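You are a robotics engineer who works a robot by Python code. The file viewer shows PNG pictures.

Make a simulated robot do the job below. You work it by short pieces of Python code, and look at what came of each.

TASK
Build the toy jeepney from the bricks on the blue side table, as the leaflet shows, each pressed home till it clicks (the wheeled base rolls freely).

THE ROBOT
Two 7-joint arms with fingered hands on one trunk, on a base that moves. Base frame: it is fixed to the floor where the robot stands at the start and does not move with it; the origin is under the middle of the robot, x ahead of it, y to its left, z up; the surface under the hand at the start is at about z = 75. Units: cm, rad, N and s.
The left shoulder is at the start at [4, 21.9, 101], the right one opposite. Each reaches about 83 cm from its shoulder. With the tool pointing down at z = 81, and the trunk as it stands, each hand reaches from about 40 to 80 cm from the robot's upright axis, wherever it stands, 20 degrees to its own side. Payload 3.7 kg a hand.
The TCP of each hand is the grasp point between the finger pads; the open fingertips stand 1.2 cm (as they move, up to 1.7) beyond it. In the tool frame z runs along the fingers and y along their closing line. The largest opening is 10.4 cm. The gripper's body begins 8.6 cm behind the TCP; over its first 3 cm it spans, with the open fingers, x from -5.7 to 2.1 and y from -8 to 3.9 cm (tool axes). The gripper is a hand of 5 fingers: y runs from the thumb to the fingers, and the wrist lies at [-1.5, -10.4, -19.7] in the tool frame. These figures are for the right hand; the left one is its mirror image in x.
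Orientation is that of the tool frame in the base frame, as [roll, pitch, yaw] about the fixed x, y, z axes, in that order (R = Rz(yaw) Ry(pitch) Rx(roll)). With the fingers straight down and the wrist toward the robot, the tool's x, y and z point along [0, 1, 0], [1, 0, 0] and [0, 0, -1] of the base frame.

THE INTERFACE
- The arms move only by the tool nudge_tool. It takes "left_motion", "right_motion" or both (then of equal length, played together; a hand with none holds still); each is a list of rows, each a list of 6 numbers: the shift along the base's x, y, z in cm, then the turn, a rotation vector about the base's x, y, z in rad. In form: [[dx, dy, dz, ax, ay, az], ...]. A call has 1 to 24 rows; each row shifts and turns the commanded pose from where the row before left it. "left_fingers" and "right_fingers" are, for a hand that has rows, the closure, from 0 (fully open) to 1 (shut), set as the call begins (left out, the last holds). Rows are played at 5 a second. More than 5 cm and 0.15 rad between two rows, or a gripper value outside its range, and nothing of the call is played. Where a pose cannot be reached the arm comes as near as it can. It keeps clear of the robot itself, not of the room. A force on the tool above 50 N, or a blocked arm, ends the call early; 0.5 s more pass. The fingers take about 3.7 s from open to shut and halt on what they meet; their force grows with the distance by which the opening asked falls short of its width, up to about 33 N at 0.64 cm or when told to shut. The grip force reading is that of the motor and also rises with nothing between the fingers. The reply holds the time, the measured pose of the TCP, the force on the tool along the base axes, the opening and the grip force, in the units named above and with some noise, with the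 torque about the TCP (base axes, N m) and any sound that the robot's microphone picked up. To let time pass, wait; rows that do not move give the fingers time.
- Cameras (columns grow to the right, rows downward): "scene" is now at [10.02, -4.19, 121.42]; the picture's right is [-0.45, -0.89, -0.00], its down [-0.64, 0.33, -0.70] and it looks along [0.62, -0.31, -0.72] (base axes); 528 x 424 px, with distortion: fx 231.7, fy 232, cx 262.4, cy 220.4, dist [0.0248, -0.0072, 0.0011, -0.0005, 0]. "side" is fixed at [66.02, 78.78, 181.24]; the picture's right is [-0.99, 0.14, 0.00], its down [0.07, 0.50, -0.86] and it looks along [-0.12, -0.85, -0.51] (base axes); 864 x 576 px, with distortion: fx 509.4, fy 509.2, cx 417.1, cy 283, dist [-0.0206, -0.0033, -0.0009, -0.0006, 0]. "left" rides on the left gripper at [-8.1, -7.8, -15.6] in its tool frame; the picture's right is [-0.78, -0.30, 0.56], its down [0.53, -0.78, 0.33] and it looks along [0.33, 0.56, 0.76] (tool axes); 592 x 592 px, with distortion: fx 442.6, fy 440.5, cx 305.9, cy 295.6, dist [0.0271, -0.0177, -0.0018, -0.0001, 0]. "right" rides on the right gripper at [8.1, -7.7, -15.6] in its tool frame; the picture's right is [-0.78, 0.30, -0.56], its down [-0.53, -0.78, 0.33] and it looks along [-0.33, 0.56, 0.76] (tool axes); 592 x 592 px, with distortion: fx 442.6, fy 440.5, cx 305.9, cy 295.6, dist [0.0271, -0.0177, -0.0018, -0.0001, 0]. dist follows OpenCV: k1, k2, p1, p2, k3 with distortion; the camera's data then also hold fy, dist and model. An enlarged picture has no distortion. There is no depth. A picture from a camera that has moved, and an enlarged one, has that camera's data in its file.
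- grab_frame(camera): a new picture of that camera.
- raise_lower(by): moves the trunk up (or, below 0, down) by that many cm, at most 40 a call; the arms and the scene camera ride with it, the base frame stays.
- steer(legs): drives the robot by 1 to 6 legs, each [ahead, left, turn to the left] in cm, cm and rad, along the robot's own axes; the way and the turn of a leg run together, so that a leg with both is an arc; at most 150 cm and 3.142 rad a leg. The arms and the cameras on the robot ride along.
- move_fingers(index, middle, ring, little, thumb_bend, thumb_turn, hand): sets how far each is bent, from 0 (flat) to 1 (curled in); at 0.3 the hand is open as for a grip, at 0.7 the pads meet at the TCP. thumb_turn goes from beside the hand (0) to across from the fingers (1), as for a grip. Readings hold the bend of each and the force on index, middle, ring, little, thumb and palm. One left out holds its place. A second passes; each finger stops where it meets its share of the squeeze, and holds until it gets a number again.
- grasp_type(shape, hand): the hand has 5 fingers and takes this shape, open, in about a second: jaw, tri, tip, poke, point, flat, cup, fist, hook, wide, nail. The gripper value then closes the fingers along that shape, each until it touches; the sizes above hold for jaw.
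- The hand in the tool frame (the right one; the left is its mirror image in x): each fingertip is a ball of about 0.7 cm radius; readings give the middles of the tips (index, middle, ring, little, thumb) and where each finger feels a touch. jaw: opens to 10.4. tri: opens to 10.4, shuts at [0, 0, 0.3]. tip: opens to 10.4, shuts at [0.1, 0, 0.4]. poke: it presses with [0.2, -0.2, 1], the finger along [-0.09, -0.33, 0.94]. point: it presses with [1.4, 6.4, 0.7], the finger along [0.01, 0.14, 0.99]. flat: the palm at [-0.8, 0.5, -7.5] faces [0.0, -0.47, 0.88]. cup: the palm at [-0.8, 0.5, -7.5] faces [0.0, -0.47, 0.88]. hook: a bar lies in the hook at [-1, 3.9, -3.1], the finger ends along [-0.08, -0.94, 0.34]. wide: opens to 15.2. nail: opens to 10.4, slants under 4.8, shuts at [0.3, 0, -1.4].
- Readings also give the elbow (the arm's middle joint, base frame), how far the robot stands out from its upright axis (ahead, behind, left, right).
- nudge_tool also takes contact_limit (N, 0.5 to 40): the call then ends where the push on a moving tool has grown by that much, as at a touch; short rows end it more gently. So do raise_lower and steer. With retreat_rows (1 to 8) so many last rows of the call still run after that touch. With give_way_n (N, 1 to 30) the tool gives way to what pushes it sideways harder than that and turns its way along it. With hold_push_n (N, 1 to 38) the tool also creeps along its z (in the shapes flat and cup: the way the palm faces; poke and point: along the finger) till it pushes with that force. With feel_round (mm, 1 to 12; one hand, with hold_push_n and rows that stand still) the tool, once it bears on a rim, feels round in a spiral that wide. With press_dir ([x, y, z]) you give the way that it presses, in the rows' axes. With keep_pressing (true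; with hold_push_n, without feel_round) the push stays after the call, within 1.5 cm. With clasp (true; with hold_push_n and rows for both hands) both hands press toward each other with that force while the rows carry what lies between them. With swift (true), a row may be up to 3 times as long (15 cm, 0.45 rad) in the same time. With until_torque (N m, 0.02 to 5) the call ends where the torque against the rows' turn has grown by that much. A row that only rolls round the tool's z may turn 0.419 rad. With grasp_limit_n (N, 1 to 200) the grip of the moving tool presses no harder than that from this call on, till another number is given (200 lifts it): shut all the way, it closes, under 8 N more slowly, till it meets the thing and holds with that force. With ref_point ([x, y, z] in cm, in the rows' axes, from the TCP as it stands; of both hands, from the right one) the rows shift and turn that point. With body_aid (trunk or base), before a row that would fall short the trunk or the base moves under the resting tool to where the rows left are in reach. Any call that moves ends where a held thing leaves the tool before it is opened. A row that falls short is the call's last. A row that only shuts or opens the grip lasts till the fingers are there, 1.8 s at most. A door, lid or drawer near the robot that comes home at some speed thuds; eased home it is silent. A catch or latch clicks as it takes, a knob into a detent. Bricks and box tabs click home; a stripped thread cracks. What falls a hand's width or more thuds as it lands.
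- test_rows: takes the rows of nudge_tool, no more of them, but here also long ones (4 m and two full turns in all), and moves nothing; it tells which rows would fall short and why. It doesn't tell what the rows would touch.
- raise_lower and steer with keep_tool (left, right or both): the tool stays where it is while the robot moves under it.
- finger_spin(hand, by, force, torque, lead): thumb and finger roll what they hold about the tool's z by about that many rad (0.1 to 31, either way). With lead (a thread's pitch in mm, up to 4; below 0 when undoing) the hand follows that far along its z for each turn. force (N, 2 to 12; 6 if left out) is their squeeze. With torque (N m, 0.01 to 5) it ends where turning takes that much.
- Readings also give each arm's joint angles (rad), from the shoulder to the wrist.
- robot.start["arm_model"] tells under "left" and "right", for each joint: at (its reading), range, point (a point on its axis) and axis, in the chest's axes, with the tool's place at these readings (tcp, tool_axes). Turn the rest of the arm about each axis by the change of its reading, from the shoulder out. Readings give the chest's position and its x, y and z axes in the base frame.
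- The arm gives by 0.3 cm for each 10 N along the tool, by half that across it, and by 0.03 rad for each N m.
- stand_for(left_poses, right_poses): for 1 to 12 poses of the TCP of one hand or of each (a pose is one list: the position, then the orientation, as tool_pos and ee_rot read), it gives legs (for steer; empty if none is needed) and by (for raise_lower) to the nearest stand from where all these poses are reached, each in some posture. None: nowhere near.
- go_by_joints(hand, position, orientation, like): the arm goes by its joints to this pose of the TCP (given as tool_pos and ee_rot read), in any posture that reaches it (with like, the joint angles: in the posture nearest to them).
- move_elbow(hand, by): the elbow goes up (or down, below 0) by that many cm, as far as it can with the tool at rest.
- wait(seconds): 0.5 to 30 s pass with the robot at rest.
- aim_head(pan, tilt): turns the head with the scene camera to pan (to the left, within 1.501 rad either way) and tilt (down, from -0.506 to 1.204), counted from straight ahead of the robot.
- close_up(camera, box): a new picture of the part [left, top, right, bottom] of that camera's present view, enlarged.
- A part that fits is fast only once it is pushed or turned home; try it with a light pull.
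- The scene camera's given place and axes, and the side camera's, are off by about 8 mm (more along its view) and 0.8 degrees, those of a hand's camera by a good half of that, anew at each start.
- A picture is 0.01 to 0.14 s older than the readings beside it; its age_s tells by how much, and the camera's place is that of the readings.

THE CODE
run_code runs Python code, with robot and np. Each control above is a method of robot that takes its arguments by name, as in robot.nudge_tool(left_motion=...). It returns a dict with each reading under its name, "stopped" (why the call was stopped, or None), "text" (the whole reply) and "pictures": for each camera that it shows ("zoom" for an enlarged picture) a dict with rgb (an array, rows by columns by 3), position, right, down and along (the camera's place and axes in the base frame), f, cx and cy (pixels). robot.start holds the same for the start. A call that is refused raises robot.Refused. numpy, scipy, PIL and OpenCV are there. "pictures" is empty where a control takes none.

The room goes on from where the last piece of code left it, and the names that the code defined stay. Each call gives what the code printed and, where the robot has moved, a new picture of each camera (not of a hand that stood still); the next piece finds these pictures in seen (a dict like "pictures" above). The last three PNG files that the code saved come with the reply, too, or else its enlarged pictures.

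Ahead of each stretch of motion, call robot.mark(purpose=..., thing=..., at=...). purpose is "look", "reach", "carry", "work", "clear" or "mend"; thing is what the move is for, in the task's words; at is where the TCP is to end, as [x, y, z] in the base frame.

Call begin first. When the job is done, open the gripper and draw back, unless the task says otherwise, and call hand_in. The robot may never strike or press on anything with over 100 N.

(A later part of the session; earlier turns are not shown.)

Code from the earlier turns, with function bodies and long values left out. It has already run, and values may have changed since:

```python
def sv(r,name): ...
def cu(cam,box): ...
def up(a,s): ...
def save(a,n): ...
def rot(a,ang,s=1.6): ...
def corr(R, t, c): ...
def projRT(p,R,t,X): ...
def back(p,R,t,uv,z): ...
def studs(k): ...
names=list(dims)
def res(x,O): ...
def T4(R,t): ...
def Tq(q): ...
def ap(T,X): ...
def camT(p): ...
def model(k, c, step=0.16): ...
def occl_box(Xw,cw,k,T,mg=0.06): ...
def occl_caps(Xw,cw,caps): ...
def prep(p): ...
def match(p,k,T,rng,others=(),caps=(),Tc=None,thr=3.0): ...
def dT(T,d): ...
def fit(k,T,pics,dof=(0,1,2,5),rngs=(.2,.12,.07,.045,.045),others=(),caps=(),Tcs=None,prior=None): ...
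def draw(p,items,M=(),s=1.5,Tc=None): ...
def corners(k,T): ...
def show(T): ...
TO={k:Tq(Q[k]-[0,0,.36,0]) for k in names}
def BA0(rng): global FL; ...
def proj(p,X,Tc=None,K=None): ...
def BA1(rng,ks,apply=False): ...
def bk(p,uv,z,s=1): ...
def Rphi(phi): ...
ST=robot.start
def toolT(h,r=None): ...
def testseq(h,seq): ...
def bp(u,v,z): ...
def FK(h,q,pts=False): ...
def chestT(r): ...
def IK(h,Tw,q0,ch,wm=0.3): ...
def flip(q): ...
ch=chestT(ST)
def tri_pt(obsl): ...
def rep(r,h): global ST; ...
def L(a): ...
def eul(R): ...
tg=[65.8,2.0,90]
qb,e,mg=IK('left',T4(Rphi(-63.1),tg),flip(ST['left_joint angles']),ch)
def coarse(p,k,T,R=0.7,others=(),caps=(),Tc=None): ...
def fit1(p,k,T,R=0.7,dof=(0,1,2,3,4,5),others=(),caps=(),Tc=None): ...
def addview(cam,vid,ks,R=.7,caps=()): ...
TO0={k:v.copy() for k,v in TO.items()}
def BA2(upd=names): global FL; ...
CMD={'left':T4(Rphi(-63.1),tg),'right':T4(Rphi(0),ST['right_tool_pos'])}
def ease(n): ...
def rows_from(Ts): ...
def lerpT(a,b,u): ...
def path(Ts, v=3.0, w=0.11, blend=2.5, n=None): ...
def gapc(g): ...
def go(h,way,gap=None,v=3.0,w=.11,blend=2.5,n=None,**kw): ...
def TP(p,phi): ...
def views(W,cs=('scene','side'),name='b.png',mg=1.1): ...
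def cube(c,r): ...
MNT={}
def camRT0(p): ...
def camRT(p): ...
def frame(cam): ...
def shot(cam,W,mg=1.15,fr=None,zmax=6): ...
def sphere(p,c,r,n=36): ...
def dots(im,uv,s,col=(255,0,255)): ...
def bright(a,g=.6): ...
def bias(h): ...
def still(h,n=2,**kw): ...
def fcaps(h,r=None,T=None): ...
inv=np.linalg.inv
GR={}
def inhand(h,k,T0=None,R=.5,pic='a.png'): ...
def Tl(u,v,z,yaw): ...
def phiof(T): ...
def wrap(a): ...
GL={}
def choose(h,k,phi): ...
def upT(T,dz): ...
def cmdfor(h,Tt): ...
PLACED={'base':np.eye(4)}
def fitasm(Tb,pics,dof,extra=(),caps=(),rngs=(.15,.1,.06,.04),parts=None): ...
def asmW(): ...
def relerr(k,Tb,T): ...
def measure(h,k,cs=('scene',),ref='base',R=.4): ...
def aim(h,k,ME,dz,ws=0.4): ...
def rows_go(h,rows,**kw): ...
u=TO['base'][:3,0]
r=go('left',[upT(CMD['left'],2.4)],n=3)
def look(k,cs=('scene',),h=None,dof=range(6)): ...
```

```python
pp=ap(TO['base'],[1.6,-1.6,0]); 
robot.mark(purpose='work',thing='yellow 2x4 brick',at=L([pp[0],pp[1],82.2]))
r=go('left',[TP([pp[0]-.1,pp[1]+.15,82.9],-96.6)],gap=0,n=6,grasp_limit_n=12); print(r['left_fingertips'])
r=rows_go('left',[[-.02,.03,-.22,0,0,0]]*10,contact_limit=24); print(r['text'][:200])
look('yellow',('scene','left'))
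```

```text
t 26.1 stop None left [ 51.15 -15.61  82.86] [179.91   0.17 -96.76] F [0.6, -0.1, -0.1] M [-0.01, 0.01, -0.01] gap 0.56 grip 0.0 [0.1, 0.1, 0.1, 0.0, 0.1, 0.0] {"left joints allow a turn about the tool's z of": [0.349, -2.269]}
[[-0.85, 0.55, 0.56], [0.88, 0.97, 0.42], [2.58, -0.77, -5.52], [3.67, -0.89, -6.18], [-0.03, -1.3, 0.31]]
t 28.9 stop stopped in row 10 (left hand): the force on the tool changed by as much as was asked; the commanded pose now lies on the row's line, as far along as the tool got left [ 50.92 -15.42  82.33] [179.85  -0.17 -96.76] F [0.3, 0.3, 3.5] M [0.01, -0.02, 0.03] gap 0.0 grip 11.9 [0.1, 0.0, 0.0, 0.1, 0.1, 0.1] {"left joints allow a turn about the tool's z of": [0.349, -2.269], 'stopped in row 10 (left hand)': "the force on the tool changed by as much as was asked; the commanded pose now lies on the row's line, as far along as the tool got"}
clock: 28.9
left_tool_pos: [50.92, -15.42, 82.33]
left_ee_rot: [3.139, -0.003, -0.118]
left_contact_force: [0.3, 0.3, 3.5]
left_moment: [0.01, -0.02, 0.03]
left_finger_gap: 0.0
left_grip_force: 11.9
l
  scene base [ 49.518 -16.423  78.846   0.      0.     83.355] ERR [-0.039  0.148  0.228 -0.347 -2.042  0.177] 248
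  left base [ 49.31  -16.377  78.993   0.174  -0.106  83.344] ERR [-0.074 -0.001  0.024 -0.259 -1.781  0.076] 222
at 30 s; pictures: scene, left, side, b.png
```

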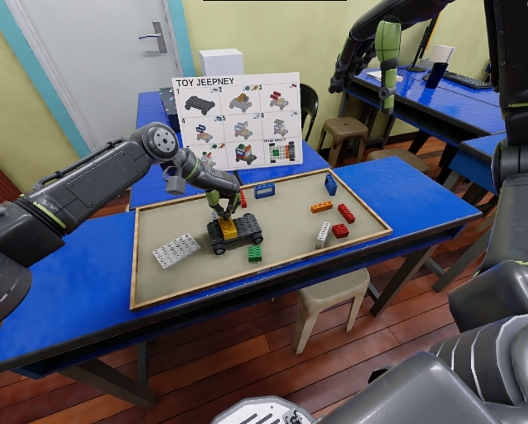

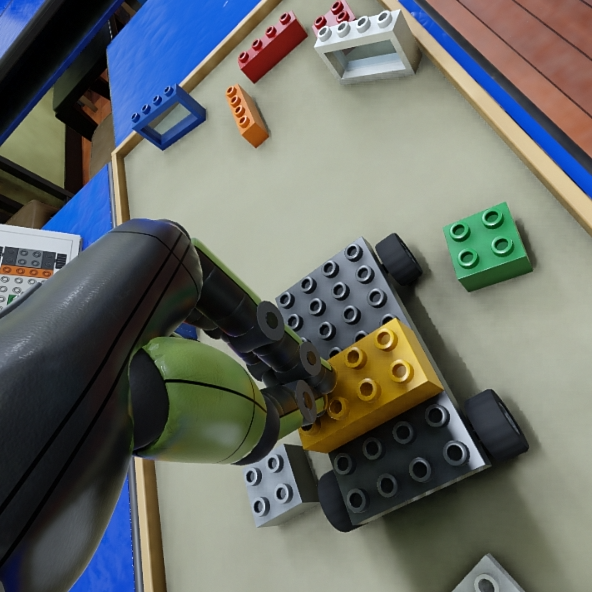

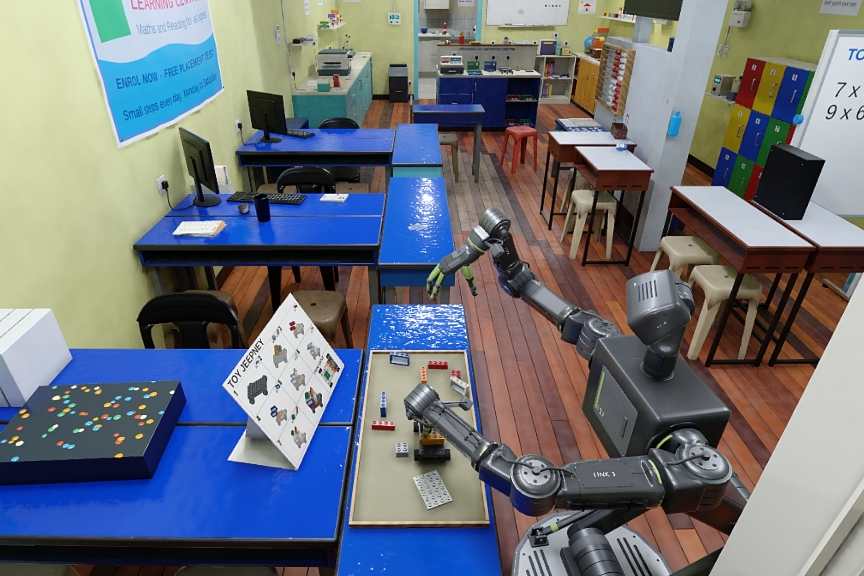

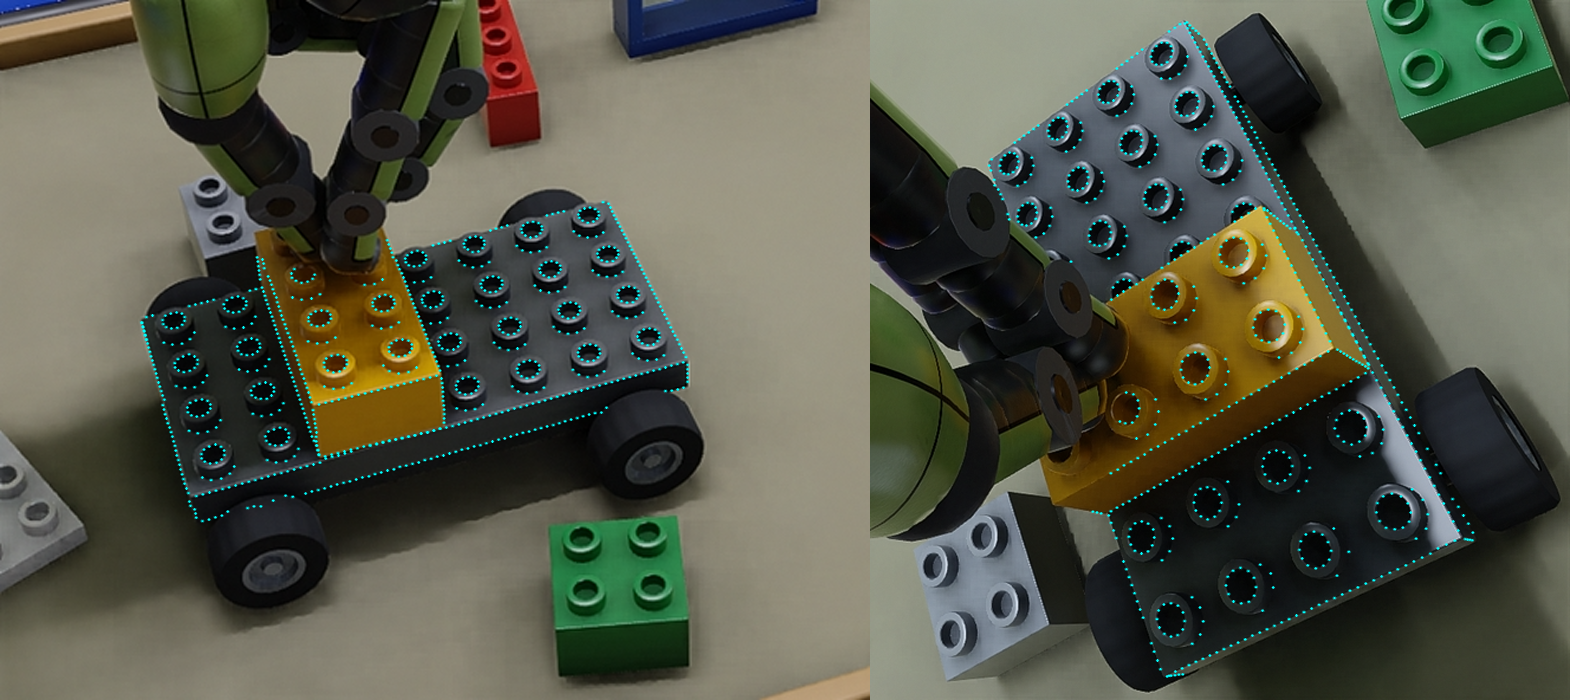

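```python
print(r['text'])
print(ap(inv(TO['base']),ap(toolT('left'),np.array(r['left_fingertips'])[[0,1,4]])))
p=shot('left',corners('yellow',TO['base']@GL['yellow'])); q=shot('side',corners('yellow',TO['base']@GL['yellow']))
save(np.hstack([bright(up(p['rgb'],1.3))[:748],bright(up(q['rgb'],1.3))[:748]]),'a.png')
```

```text
clock: 28.9
left_tool_pos: [50.92, -15.42, 82.33]
left_ee_rot: [3.139, -0.003, -0.118]
left_contact_force: [0.3, 0.3, 3.5]
left_moment: [0.01, -0.02, 0.03]
left_finger_gap: 0.0
left_grip_force: 11.9
left_shape: tri
left_bend: [0.71, 0.72, 1.0, 1.0, 0.7, 1.0]
left_finger forces: [0.1, 0.0, 0.0, 0.1, 0.1, 0.1]
left_fingertips: [[-0.66, -0.08, 0.28], [0.9, 0.1, 0.22], [2.49, -0.41, -6.48], [3.72, -0.57, -6.91], [0.06, -0.59, 0.32]]
left_joint angles: [1.522, -0.056, -1.429, 0.93, 1.887, -1.168, -0.787]
left_elbow: [35.32, 18.19, 99.92]
right_tool_pos: [40.14, -37.71, 108.94]
right_ee_rot: [-3.14, -0.001, 1.57]
right_contact_force: [-0.1, 0.0, 0.3]
right_moment: [0.02, 0.0, -0.01]
right_finger_gap: 10.37
right_grip_force: 0.1
right_shape: jaw
right_bend: [0.3, 0.3, 0.3, 0.3, 0.3, 0.97]
right_finger forces: [0.1, 0.0, 0.0, 0.1, 0.1, 0.0]
right_fingertips: [[0.6, 5.77, 0.32], [-1.1, 5.89, 0.4], [-2.74, 5.92, 0.02], [-4.27, 5.67, -1.92], [0.03, -5.93, 0.18]]
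right_joint angles: [1.707, 1.152, -0.686, 1.785, -1.695, 2.011, -2.625]
right_elbow: [17.57, -50.26, 104.5]
left joints allow a turn about the tool's z of: [0.349, -2.269]
trunk travel left (down, up): [-24.8, 22.3]
robot x, y, heading: [-0.01, 0.01, -0.005]
stands out: [59.0, 42.0, 27.4, 58.0]
chest position: [0.1, -0.24, 101.19]
chest axes: [[1.0, 0.0, -0.0011], [0.0, 1.0, 0.0022], [0.0011, -0.0022, 1.0]]
head pan, tilt: [-0.469, 0.799]
stopped in row 10 (left hand): the force on the tool changed by as much as was asked; the commanded pose now lies on the row's line, as far along as the tool got
[[ 1.239 -0.618  3.201]
 [ 1.056 -2.177  3.267]
 [ 1.748 -1.339  3.162]]
at 30 s; pictures: a.png
```

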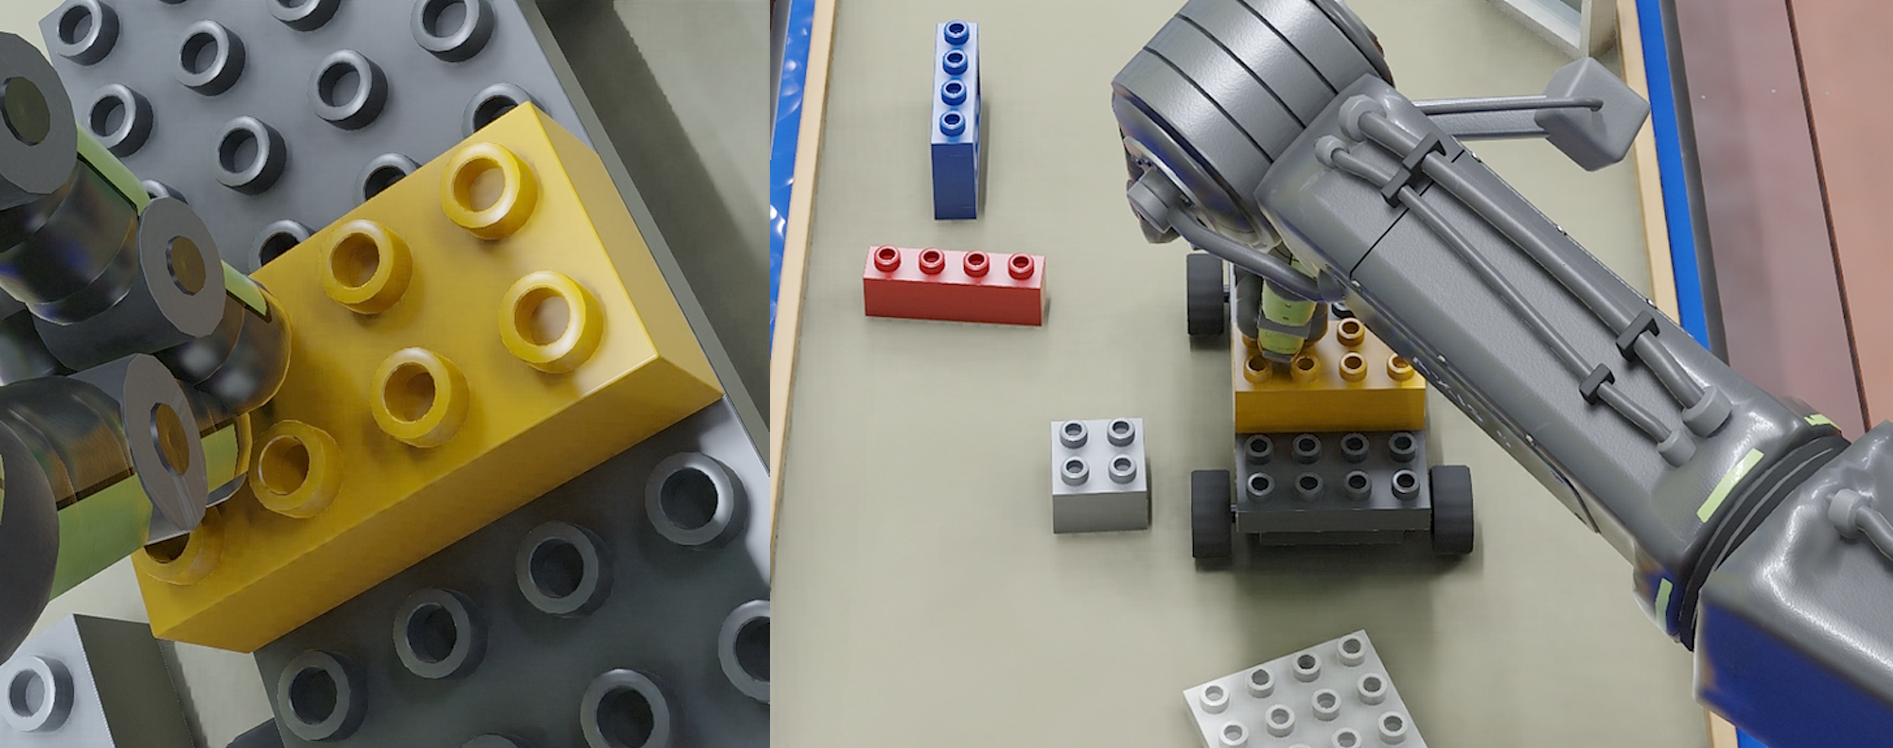

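```python
d=TO['base'][:3,:3]@np.array([.95,.9,0])
T0=CMD['left']; T1=T0.copy(); T1[:3,3]+=d
r=go('left',[upT(T0,.55),upT(T1,.55),upT(T1,.1)],n=4)
r=rows_go('left',[[0,.03,0,0,0,0]]*7,hold_push_n=27); print(r['text'][-400:])
look('yellow',('scene','left'))
```

```text
t 31.0 stop None left [ 50.3  -14.32  82.49] [179.74  -0.17 -96.76] F [0.6, 0.3, 4.3] M [0.03, 0.0, 0.02] gap 0.0 grip 3.1 [0.0, 0.0, 0.0, 0.1, 0.1, 0.1] {"left joints allow a turn about the tool's z of": [0.524, -2.443]}
t 32.9 stop None left [ 50.36 -14.28  82.25] [179.51  -0.63 -96.42] F [1.6, -0.2, 27.9] M [0.07, 0.03, 0.01] gap 0.0 grip 11.3 [0.0, 0.0, 0.0, 0.1, 36.8, 0.1] {'left_touch': [None, None, None, None, [-0.09, -0.14, 0.76]], "left joints allow a turn about the tool's z of": [0.524, -2.443], 'heard': 'click'}
2.014, -2.628]
right_elbow: [17.7, -50.27, 104.19]
left joints allow a turn about the tool's z of: [0.524, -2.443]
trunk travel left (down, up): [-24.8, 22.3]
robot x, y, heading: [-0.01, 0.01, -0.005]
stands out: [58.0, 42.2, 27.2, 57.9]
chest position: [-0.03, -0.18, 100.81]
chest axes: [[1.0, 0.0, 0.0011], [0.0, 1.0, 0.0014], [-0.0011, -0.0014, 1.0]]
head pan, tilt: [-0.469, 0.799]
heard: click
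  scene base [ 49.467 -16.606  78.846   0.      0.     83.39 ] ERR [ 0.048  0.211  0.246 -0.214  0.586  0.098] 226
  left base [ 49.46  -16.561  78.901   0.152   0.006  83.513] ERR [-0.011 -0.013 -0.028 -0.457  0.927 -0.009] 140
at 33 s; pictures: scene, left, side, b.png
```

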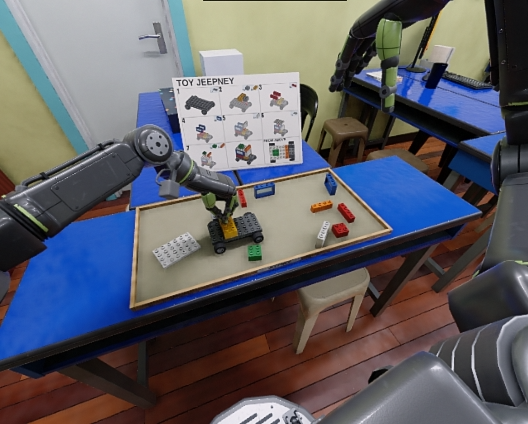

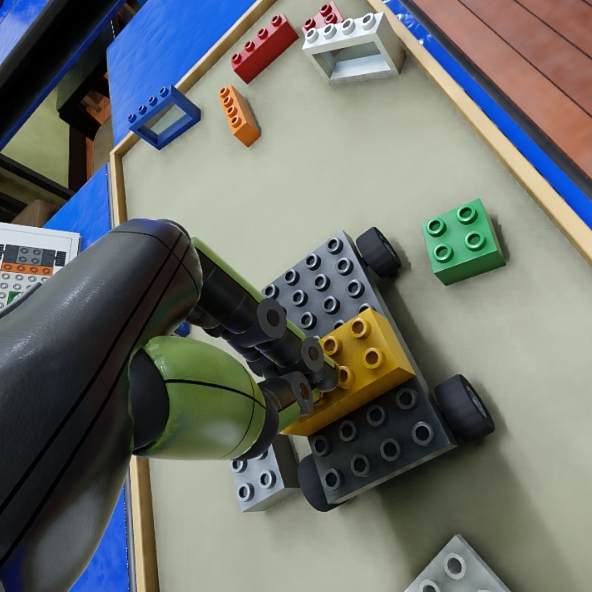

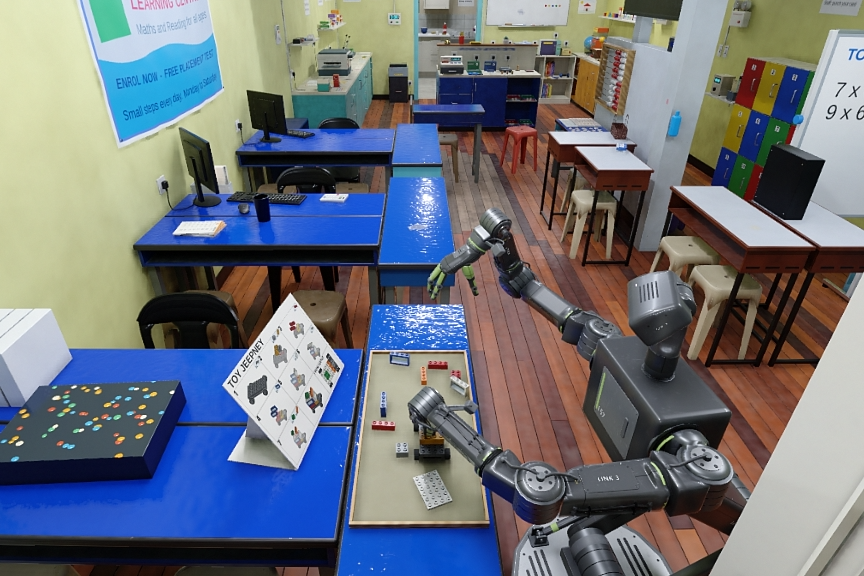

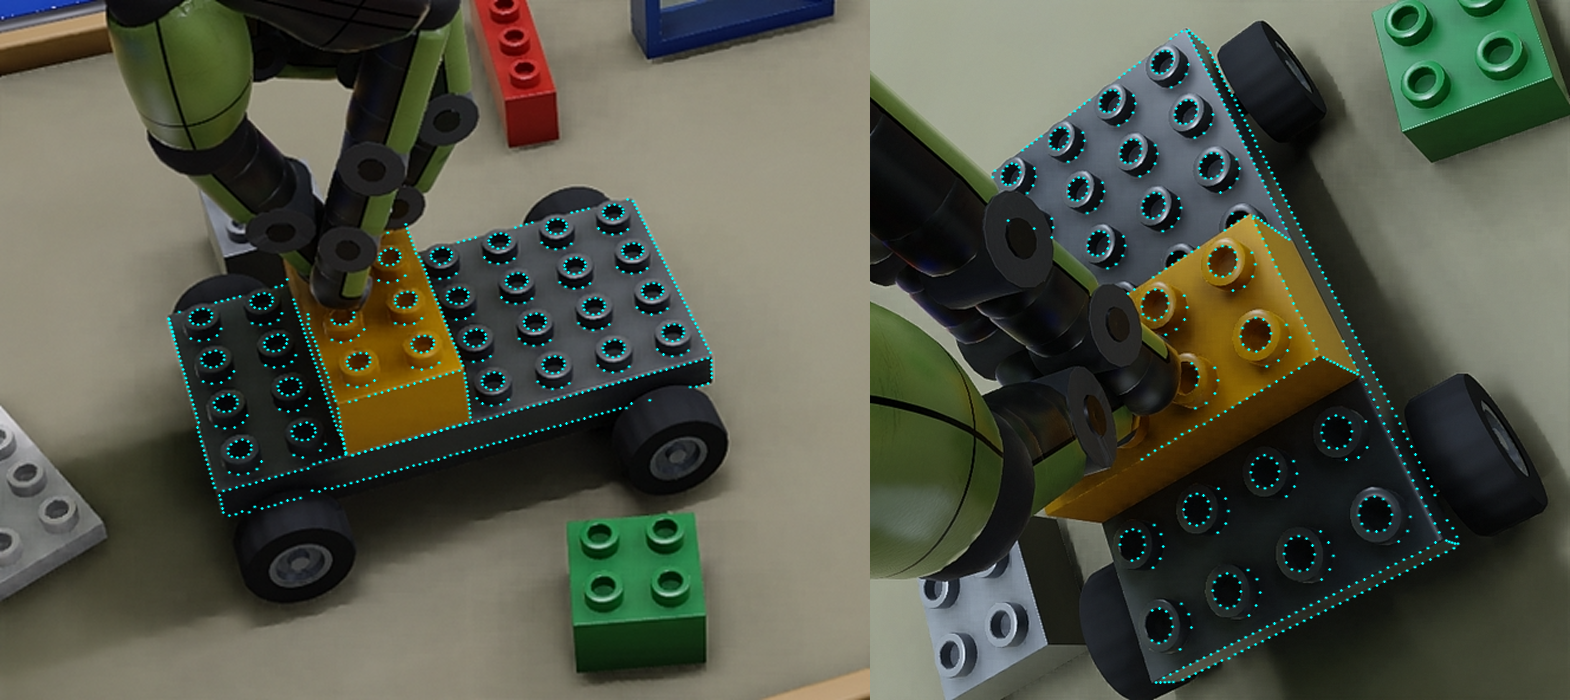

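```python
PLACED['yellow']=GL['yellow']
robot.mark(purpose='clear',thing='yellow 2x4 brick',at=[53,17,88])
T0=CMD['left']
r=go('left',[upT(T0,8),TP([53,17,90],14.4)],v=4,w=.135,blend=4,gap=7.8)
CMD['left']=toolT('left')
look('yellow',('scene','side'),dof=(2,3,4))
Tg=TO['grey']
robot.mark(purpose='reach',thing='grey 2x2 brick',at=L(Tg[:3,3]))
r=rep(robot.grasp_type(shape='tri',hand='right'),'right')
tg=[Tg[0,3],Tg[1,3],91]
qb,e,mg=IK('right',TP(tg,85.3),flip(ST['right_joint angles']),ch); print(qb,e,mg)
r=rep(robot.go_by_joints(hand='right',position=L(tg),orientation=eul(Rphi(85.3)),like=L(qb)),'right'); print(r['right_joint angles'])
CMD['right']=TP(tg,85.3)
```

```text
Traceback (most recent call last):
  File "code30", line 5, in <module>
    r=go('left',[upT(T0,8),TP([53,17,90],14.4)],v=4,w=.135,blend=4,gap=7.8)
  File "code16", line 31, in go
    r=rep(robot.nudge_tool(**a,**kw),h); i+=24
          ~~~~~~~~~~~~~~~~^^^^^^^^^^
Refused: row 8 steps farther than a row can; nothing moved
at 33 s; pictures: scene, side
```

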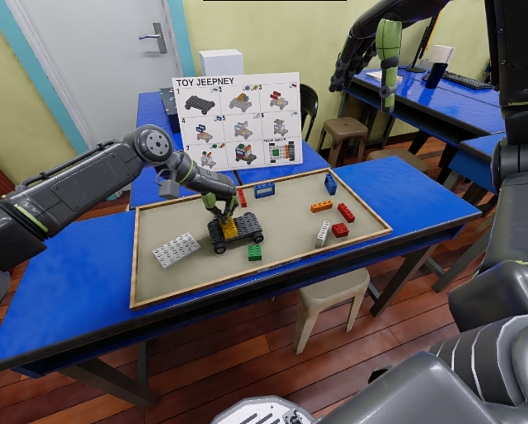

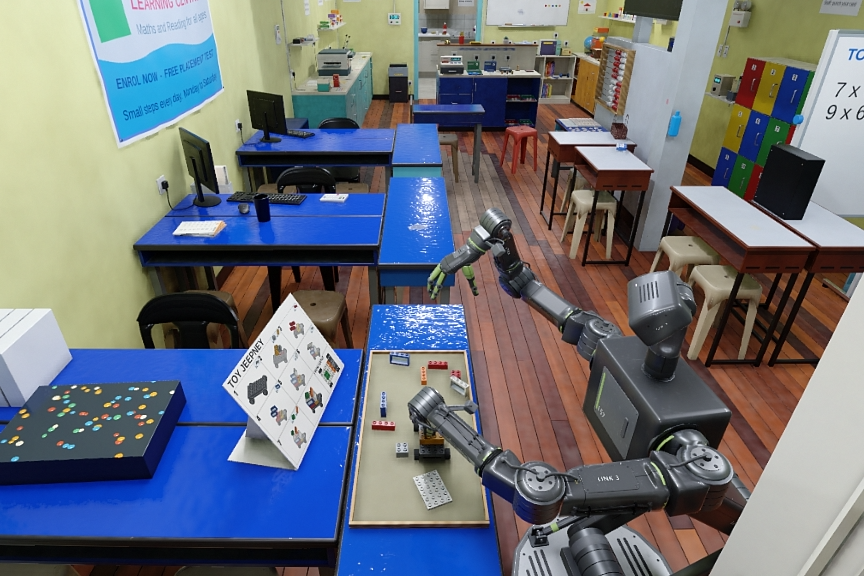

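```python
r=rows_go('left',[[0,-.1,1.2,0,0,0],[0,-.1,2.0,0,0,0]]); CMD['left']=toolT('left')
T0=CMD['left']
r=go('left',[upT(T0,5),TP([53,17,90],14.4)],v=3.8,w=.118,blend=4,gap=7.8)
look('yellow',('scene','side'),dof=(2,3,4))
Tg=TO['grey']
robot.mark(purpose='reach',thing='grey 2x2 brick',at=L(Tg[:3,3]))
r=rep(robot.grasp_type(shape='tri',hand='right'),'right')
tg=[Tg[0,3],Tg[1,3],91]
qb,e,mg=IK('right',TP(tg,85.3),flip(ST['right_joint angles']),ch); print(qb,e,mg)
r=rep(robot.go_by_joints(hand='right',position=L(tg),orientation=eul(Rphi(85.3)),like=L(qb)),'right'); print(r['right_joint angles'])
CMD['right']=TP(tg,85.3)
```

```text
t 33.9 stop None left [ 50.18 -14.2   83.78] [179.85   0.11 -96.53] F [0.2, -0.5, -0.5] M [0.0, 0.0, -0.02] gap 0.0 grip 12.1 [0.0, 0.0, 0.1, 0.0, 0.1, 0.0] {"left joints allow a turn about the tool's z of": [0.524, -2.443]}
t 38.3 stop None left [53.12 16.94 90.05] [-179.85   -0.23   14.39] F [0.1, 0.5, 0.2] M [-0.01, 0.01, 0.01] gap 7.83 grip 0.1 [0.1, 0.0, 0.0, 0.0, 0.1, 0.0] {"left joints allow a turn about the tool's z of": [2.793, -2.094]}
  scene base [ 49.528 -16.194  78.846   0.      0.     83.427] ERR [-0.     0.     0.016  0.024  0.311 -0.   ] 287
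  side base [ 49.55  -16.168  78.846   0.      0.     83.402] ERR [-0.    -0.    -0.001  0.01   0.862 -0.   ] 264
t 39.2 stop None right [ 40.24 -37.67 108.87] [-179.91   -0.06   -0.05] F [-0.1, -0.4, -0.2] M [-0.02, -0.01, 0.0] gap 10.2 grip 0.0 [0.1, 0.1, 0.0, 0.0, 0.0, 0.0] {}
[ 1.598  0.52  -1.239  1.013  1.942 -1.508 -0.95 ] 0.0017231980861578961 0.49897661125505244
t 47.0 stop None right [ 57.57 -14.54  90.95] [-179.91   -0.23   85.5 ] F [-0.4, 0.2, 0.2] M [0.0, -0.01, -0.03] gap 10.2 grip 0.1 [0.0, 0.0, 0.1, 0.0, 0.1, 0.0] {}
[1.62, 0.536, -1.286, 1.03, 1.981, -1.491, -0.951]
at 47 s; pictures: scene, right, left, side, b.png
```

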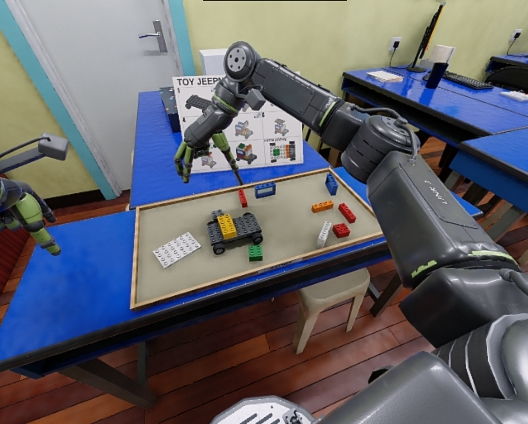

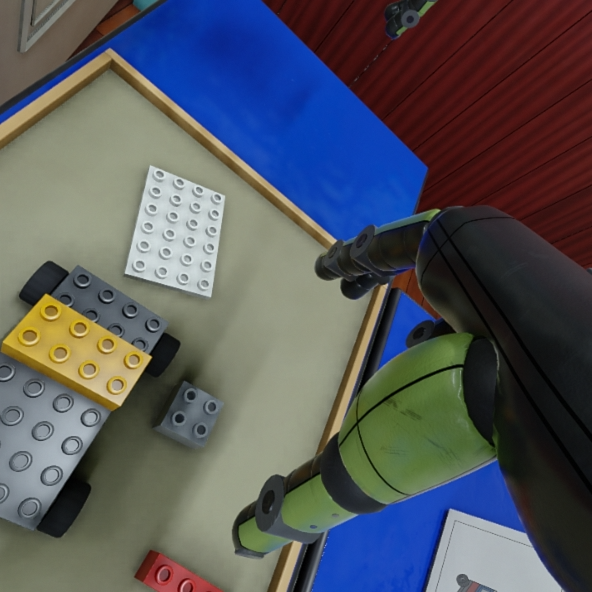

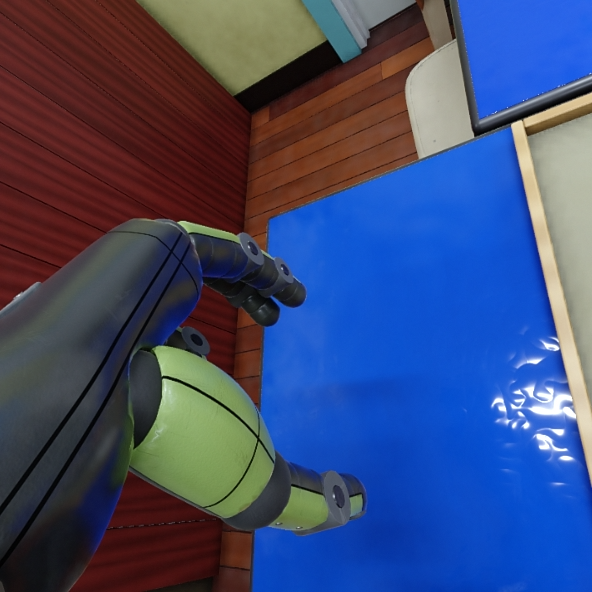

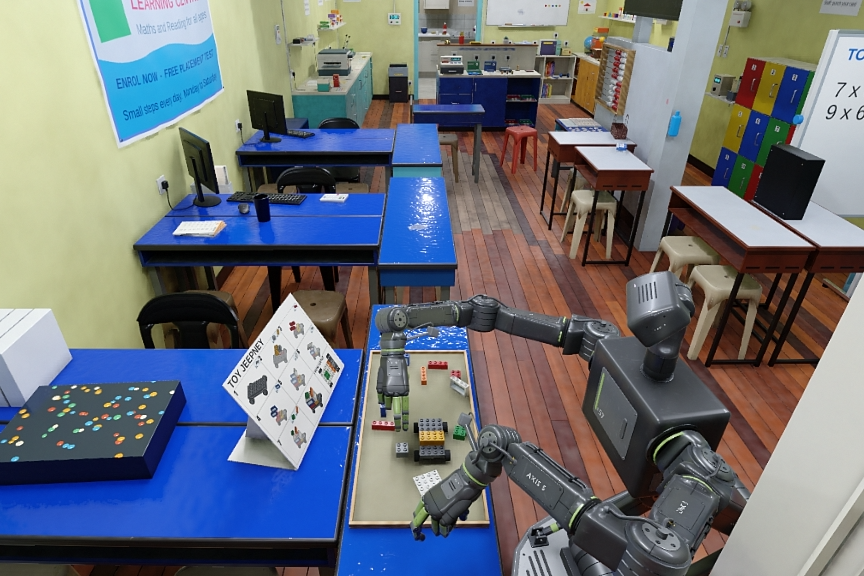

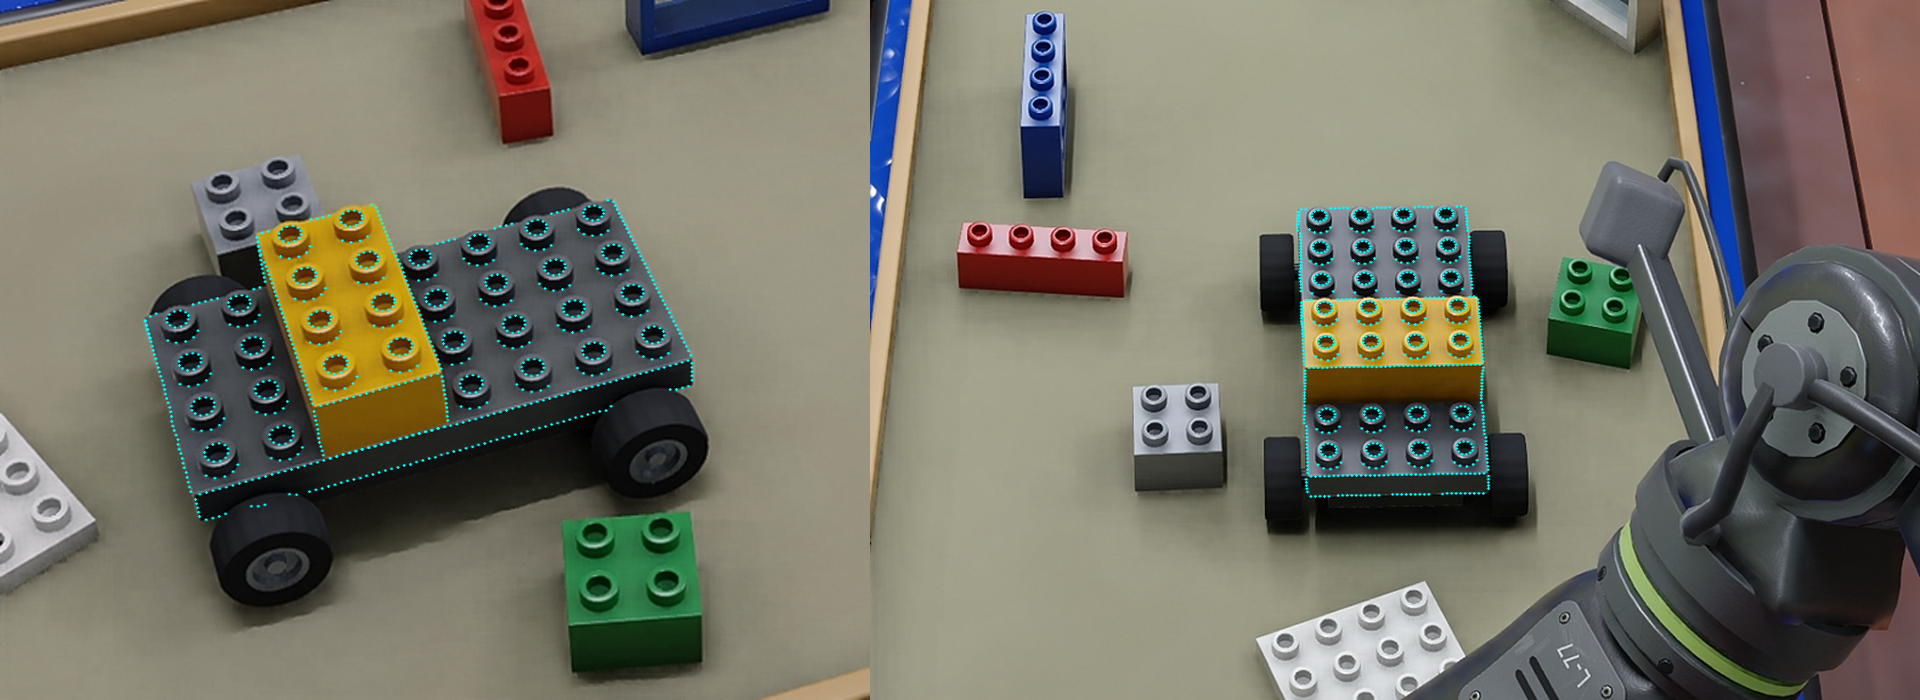

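```python
addview('right','right1',['grey','plate'],caps=fcaps('right'))
BA2([k for k in names if k not in('base','yellow')])
TO['base'][2,3]=TO0['base'][2,3]
print(show(inv(toolT('right'))@T4(*camRT0(frame('right')))))
```

```text
grey 0.83 210 0.21 [ 0.138  0.258  0.108  0.162 -0.038 -0.157]
plate 0.85 630 0.09 [ 0.156  0.262  0.12   0.14   0.003 -0.084]
scene [ 0.108 -0.22   0.092  1.132  0.116  0.279] [0.085 0.159 0.166 0.063 0.097 0.094]
side [-0.707 -0.659  0.26   0.274  0.141  0.125] [0.196 0.2   0.195 0.062 0.11  0.085]
right [-0.334  0.114  0.143 -0.139  0.119 -0.431] [0.127 0.086 0.17  0.081 0.069 0.091]
left [ 0.212 -0.264 -0.22   0.249  0.346  0.554] [0.13  0.088 0.171 0.074 0.074 0.088]
plate [ 51.582  -1.837  76.39    0.      0.    104.074]
grey [ 57.516 -14.492  77.655   0.      0.     85.031]
green [ 41.242 -18.154  77.651   0.      0.     68.222]
spare [ 37.634 -41.324  77.662   0.      0.     77.994]
red1 [ 61.6   -23.748  77.656   0.      0.    167.472]
red2 [ 42.128 -47.328  77.66    0.      0.    168.871]
orange [ 47.448 -42.899  77.658   0.      0.     83.51 ]
blue1 [ 60.891 -31.077  79.58    0.      0.     83.358]
blue2 [ 53.954 -51.124  79.582   0.      0.    158.704]
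white [ 37.718 -35.528  79.589   0.      0.    126.477]
cost 246.67509410091387 FL 75.73991098353511 0.22560193981574275 scale -0.00021923000171156768 0.0013518510773360313
['left0', 'left1', 'left2', 'right0', 'right1', 'scene0', 'side0']
[[-0.005  0.004  0.033  0.046 -0.05  -0.021]
 [ 0.026 -0.048 -0.025  0.015  0.064 -0.009]
 [-0.019  0.04  -0.009 -0.051 -0.001  0.053]
 [ 0.018 -0.015 -0.006  0.007  0.027  0.025]
 [-0.022  0.016  0.006 -0.013 -0.022 -0.043]
 [ 0.    -0.001  0.     0.014  0.001  0.003]
 [-0.003 -0.002  0.     0.003  0.002  0.002]]
[  8.067  -7.797 -15.515  23.684  33.951 159.174]
at 47 s; pictures: a.png
```

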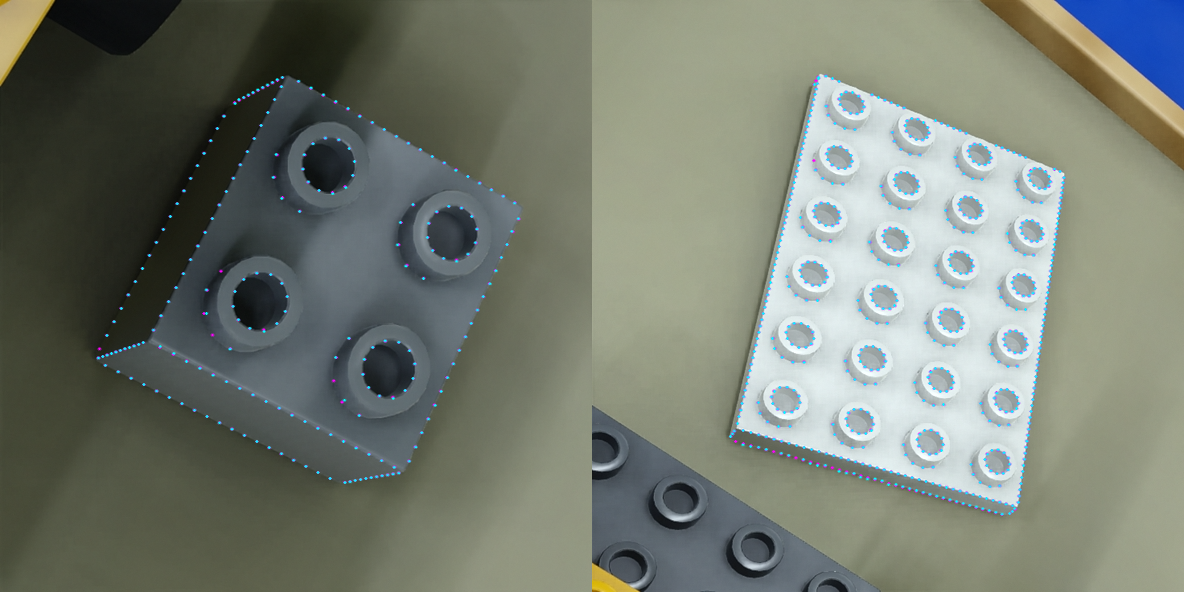

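```python
def tipview(h,k=None,cs=None):
    Fw=ap(toolT(h),np.array(ST[h+'_fingertips'])[[0,1,4]]); ims=[]
    for c in cs or (h,'scene'):
        p=shot(c,np.vstack([cube(f,1.3) for f in Fw])); s=dict(left=1.2,right=1.2,scene=2.6,side=3.2)[c]; im=bright(up(p['rgb'],s)).copy()
        for f in Fw: dots(im,sphere(p,f,.7),s)
        if c not in MNT:
            u=(proj(p,Fw.mean(0))[0]*s).astype(int); y0=int(np.clip(u[1]-355,0,im.shape[0]-710)); x0=int(np.clip(u[0]-400,0,im.shape[1]-800)); im=im[y0:y0+710,x0:x0+800]
        ims.append(im[:710])
    save(np.hstack(ims),'b.png')
Tg=TO['grey']
r=go('right',[cmdfor('right',TP(Tg[:3,3]+[0,0,-.05],85.0))],gap=4.5,n=14,contact_limit=5)
T,p,m=inhand('right','grey',Tg,pic=None); tipview('right'); print(r['right_fingertips'])
```

```text
t 52.8 stop None right [ 57.51 -14.57  77.7 ] [-179.97    0.06   84.98] F [0.4, 0.5, 0.2] M [0.01, 0.02, 0.01] gap 4.49 grip 0.1 [0.0, 0.1, 0.0, 0.0, 0.0, 0.0] {"right joints allow a turn about the tool's z of": [3.665, -0.698]}
grey score 0.83 173 0.29 world [ 57.52  -14.451  77.728   0.045  -0.08   84.897] in tool [   0.001    0.119   -0.028 -179.897    0.114   90.085]
[[0.78, 2.93, 0.38], [-0.83, 3.02, 0.34], [-2.46, -0.78, -5.52], [-3.73, -0.81, -6.21], [-0.04, -3.09, 0.28]]
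at 53 s; pictures: scene, right, side, b.png
```

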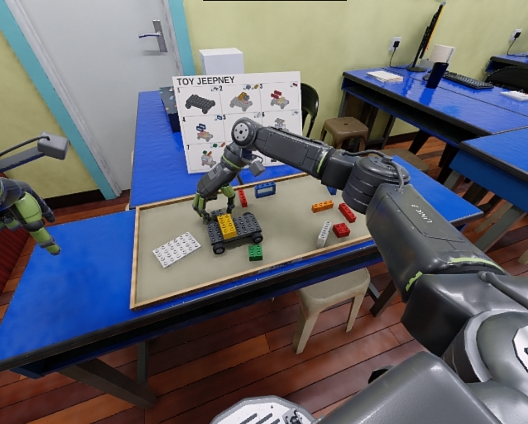

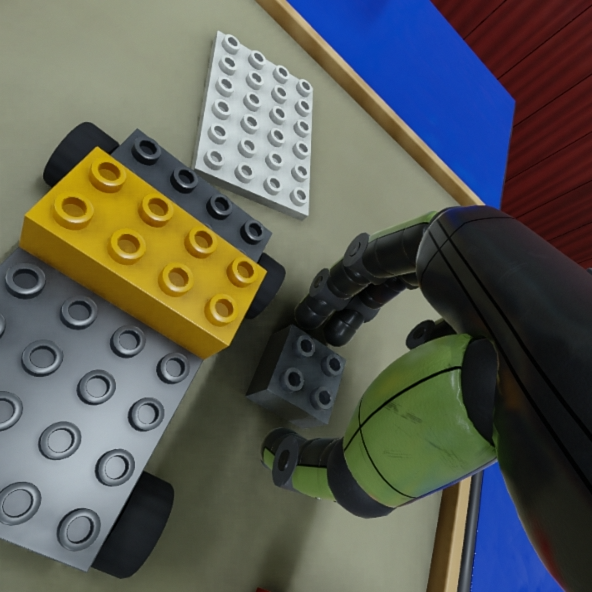

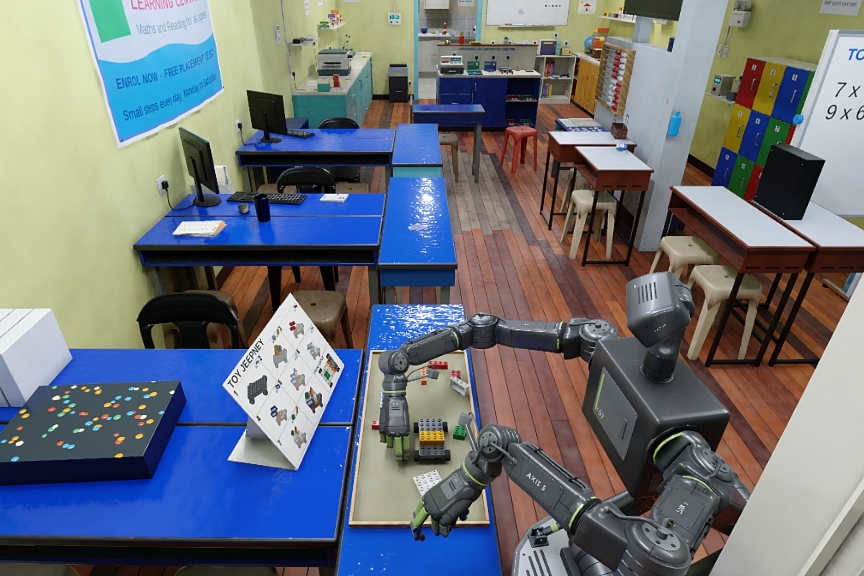

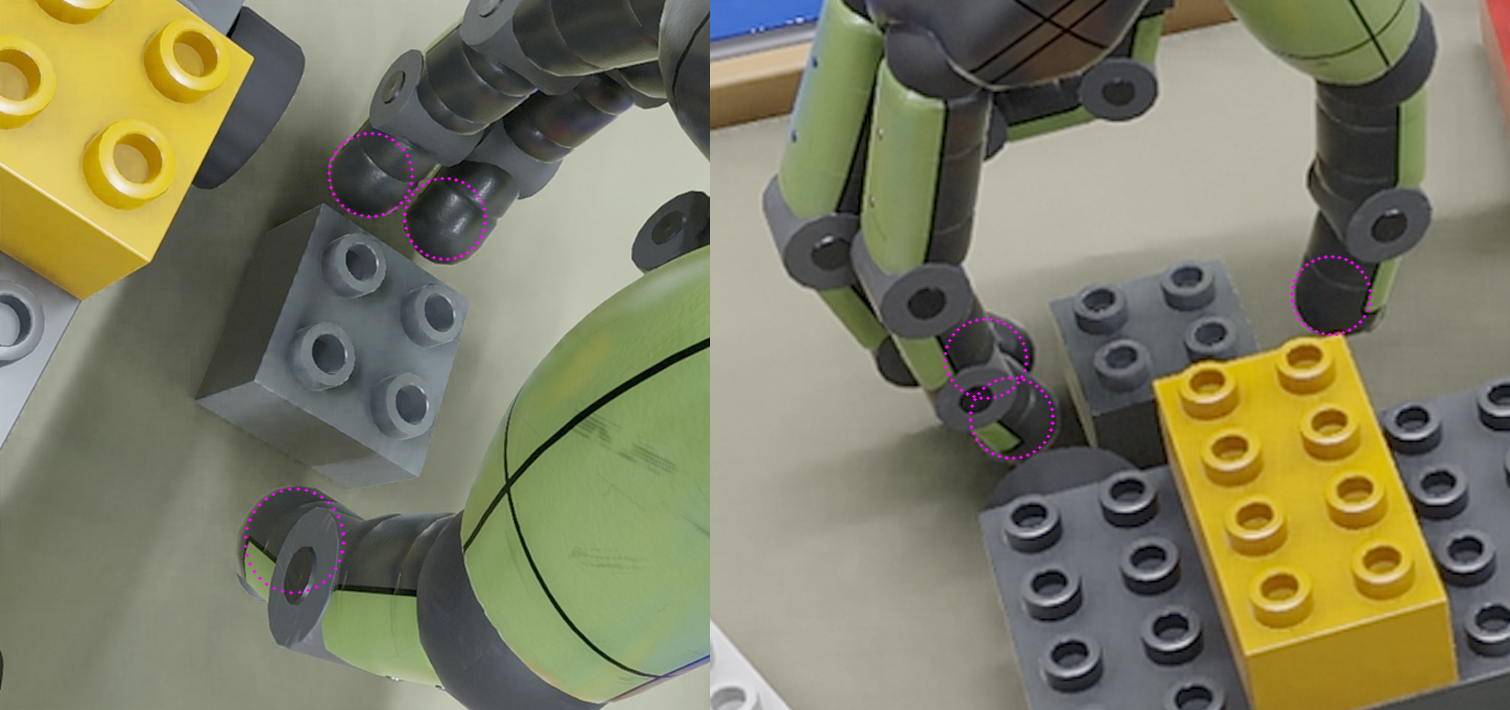

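```python
r=rows_go('right',[[0,.06,-.08,0,0,0]],right_fingers=1.0,grasp_limit_n=16)
if r['right_grip_force']<12: r=still('right',1,right_fingers=1.0)
T,p,m=inhand('right','grey',Tg)
def track(cs=('scene',),extra=()):
    caps=fcaps('left')+fcaps('right'); Tb0=TO['base']; qs=[shot(c,asmW(),1.15) for c in cs]; q=qs[0]
    ref='base' if 'plate' not in PLACED else 'plate'
    Tr0=Tb0@PLACED[ref]; Tr,s=coarse(q,ref,Tr0,.7,[(k2,Tb0@T2) for k2,T2 in PLACED.items() if k2!=ref]+list(extra),caps)
    cw=camT(q)[:3,3]; d=Tr[:3,3]-cw; Tr[:3,3]=cw+d*(Tr0[2,3]-cw[2])/d[2]
    Tb,M=fitasm(Tr@inv(PLACED[ref]),qs,(0,1,5),extra,caps,(.2,.12,.07,.05)); TO['base']=Tb; print('base',show(Tb),round(s,2)); return qs,M
track()
choose('right','grey',-6.6)
def hoverT(h,k,off):
    g=GL[k].copy(); g[:3,3]+=off; return cmdfor(h,TO['base']@g@inv(GR[h]))
Tt=hoverT('right','grey',[.35,0,.8]); print(show(Tt))
ok=abs(wrap(show(GR['right'])[3]-180))<4 and abs(show(GR['right'])[4])<4 and r['right_grip_force']>10
if ok:
    robot.mark(purpose='carry',thing='grey 2x2 brick',at=L(Tt[:3,3]-[0,0,.8]))
    r=go('right',[upT(CMD['right'],7.5),upT(Tt,3.5),Tt],v=2.2,blend=2)
    ME=measure('right','grey')
```

```text
t 54.5 stop None right [ 57.52 -14.52  77.65] [-179.97    0.06   84.98] F [0.3, -0.1, 1.1] M [0.02, 0.02, 0.01] gap 2.65 grip 16.0 [7.9, 7.2, 0.1, 0.0, 15.1, 0.0] {'right_touch': [[0.67, 1.41, 0.36], [-0.81, 1.52, 0.39], None, None, [-0.02, -1.68, 0.22]], "right joints allow a turn about the tool's z of": [3.665, -0.698]}
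grey score 0.66 138 0.34 world [ 57.518 -14.747  77.826  -0.484   0.22   85.879] in tool [ -0.018  -0.226  -0.176 179.573  -0.185  89.102]
base [ 49.468 -16.072  78.945   0.      0.     83.175] 0.83
[ 50.308 -10.907  81.416 179.697  -0.259  82.098]
t 59.2 stop None right [ 50.24 -10.97  81.91] [179.05  -0.23  -8.01] F [1.7, 0.9, 11.0] M [-0.05, -0.09, 0.0] gap 2.44 grip 11.7 [4.4, 11.4, 0.0, 0.1, 8.3, 0.1] {'right_touch': [[0.78, 1.13, 0.63], [-0.8, 1.31, 0.77], None, None, [0.11, -1.77, 0.69]], "right joints allow a turn about the tool's z of": [1.92, -3.84]}
grey score 0.11 62 0.73 world [ 49.978 -11.395  81.657   4.006  -6.216  -8.092] in tool [  -0.458   -0.204    0.247 -176.225    5.266   90.058]
 hand cam: base [ 49.228 -16.678  78.679   0.536   8.059  81.777] 0.12 ERR [  0.066   0.048   1.776  -6.762 -12.062  -0.033]
  scene : base [ 49.579 -16.172  78.945   0.      0.     83.731] ERR [  0.41    0.34    1.776  -4.694 -13.074  18.924] 4
at 60 s; pictures: scene, right, side, a.png, b.png
```

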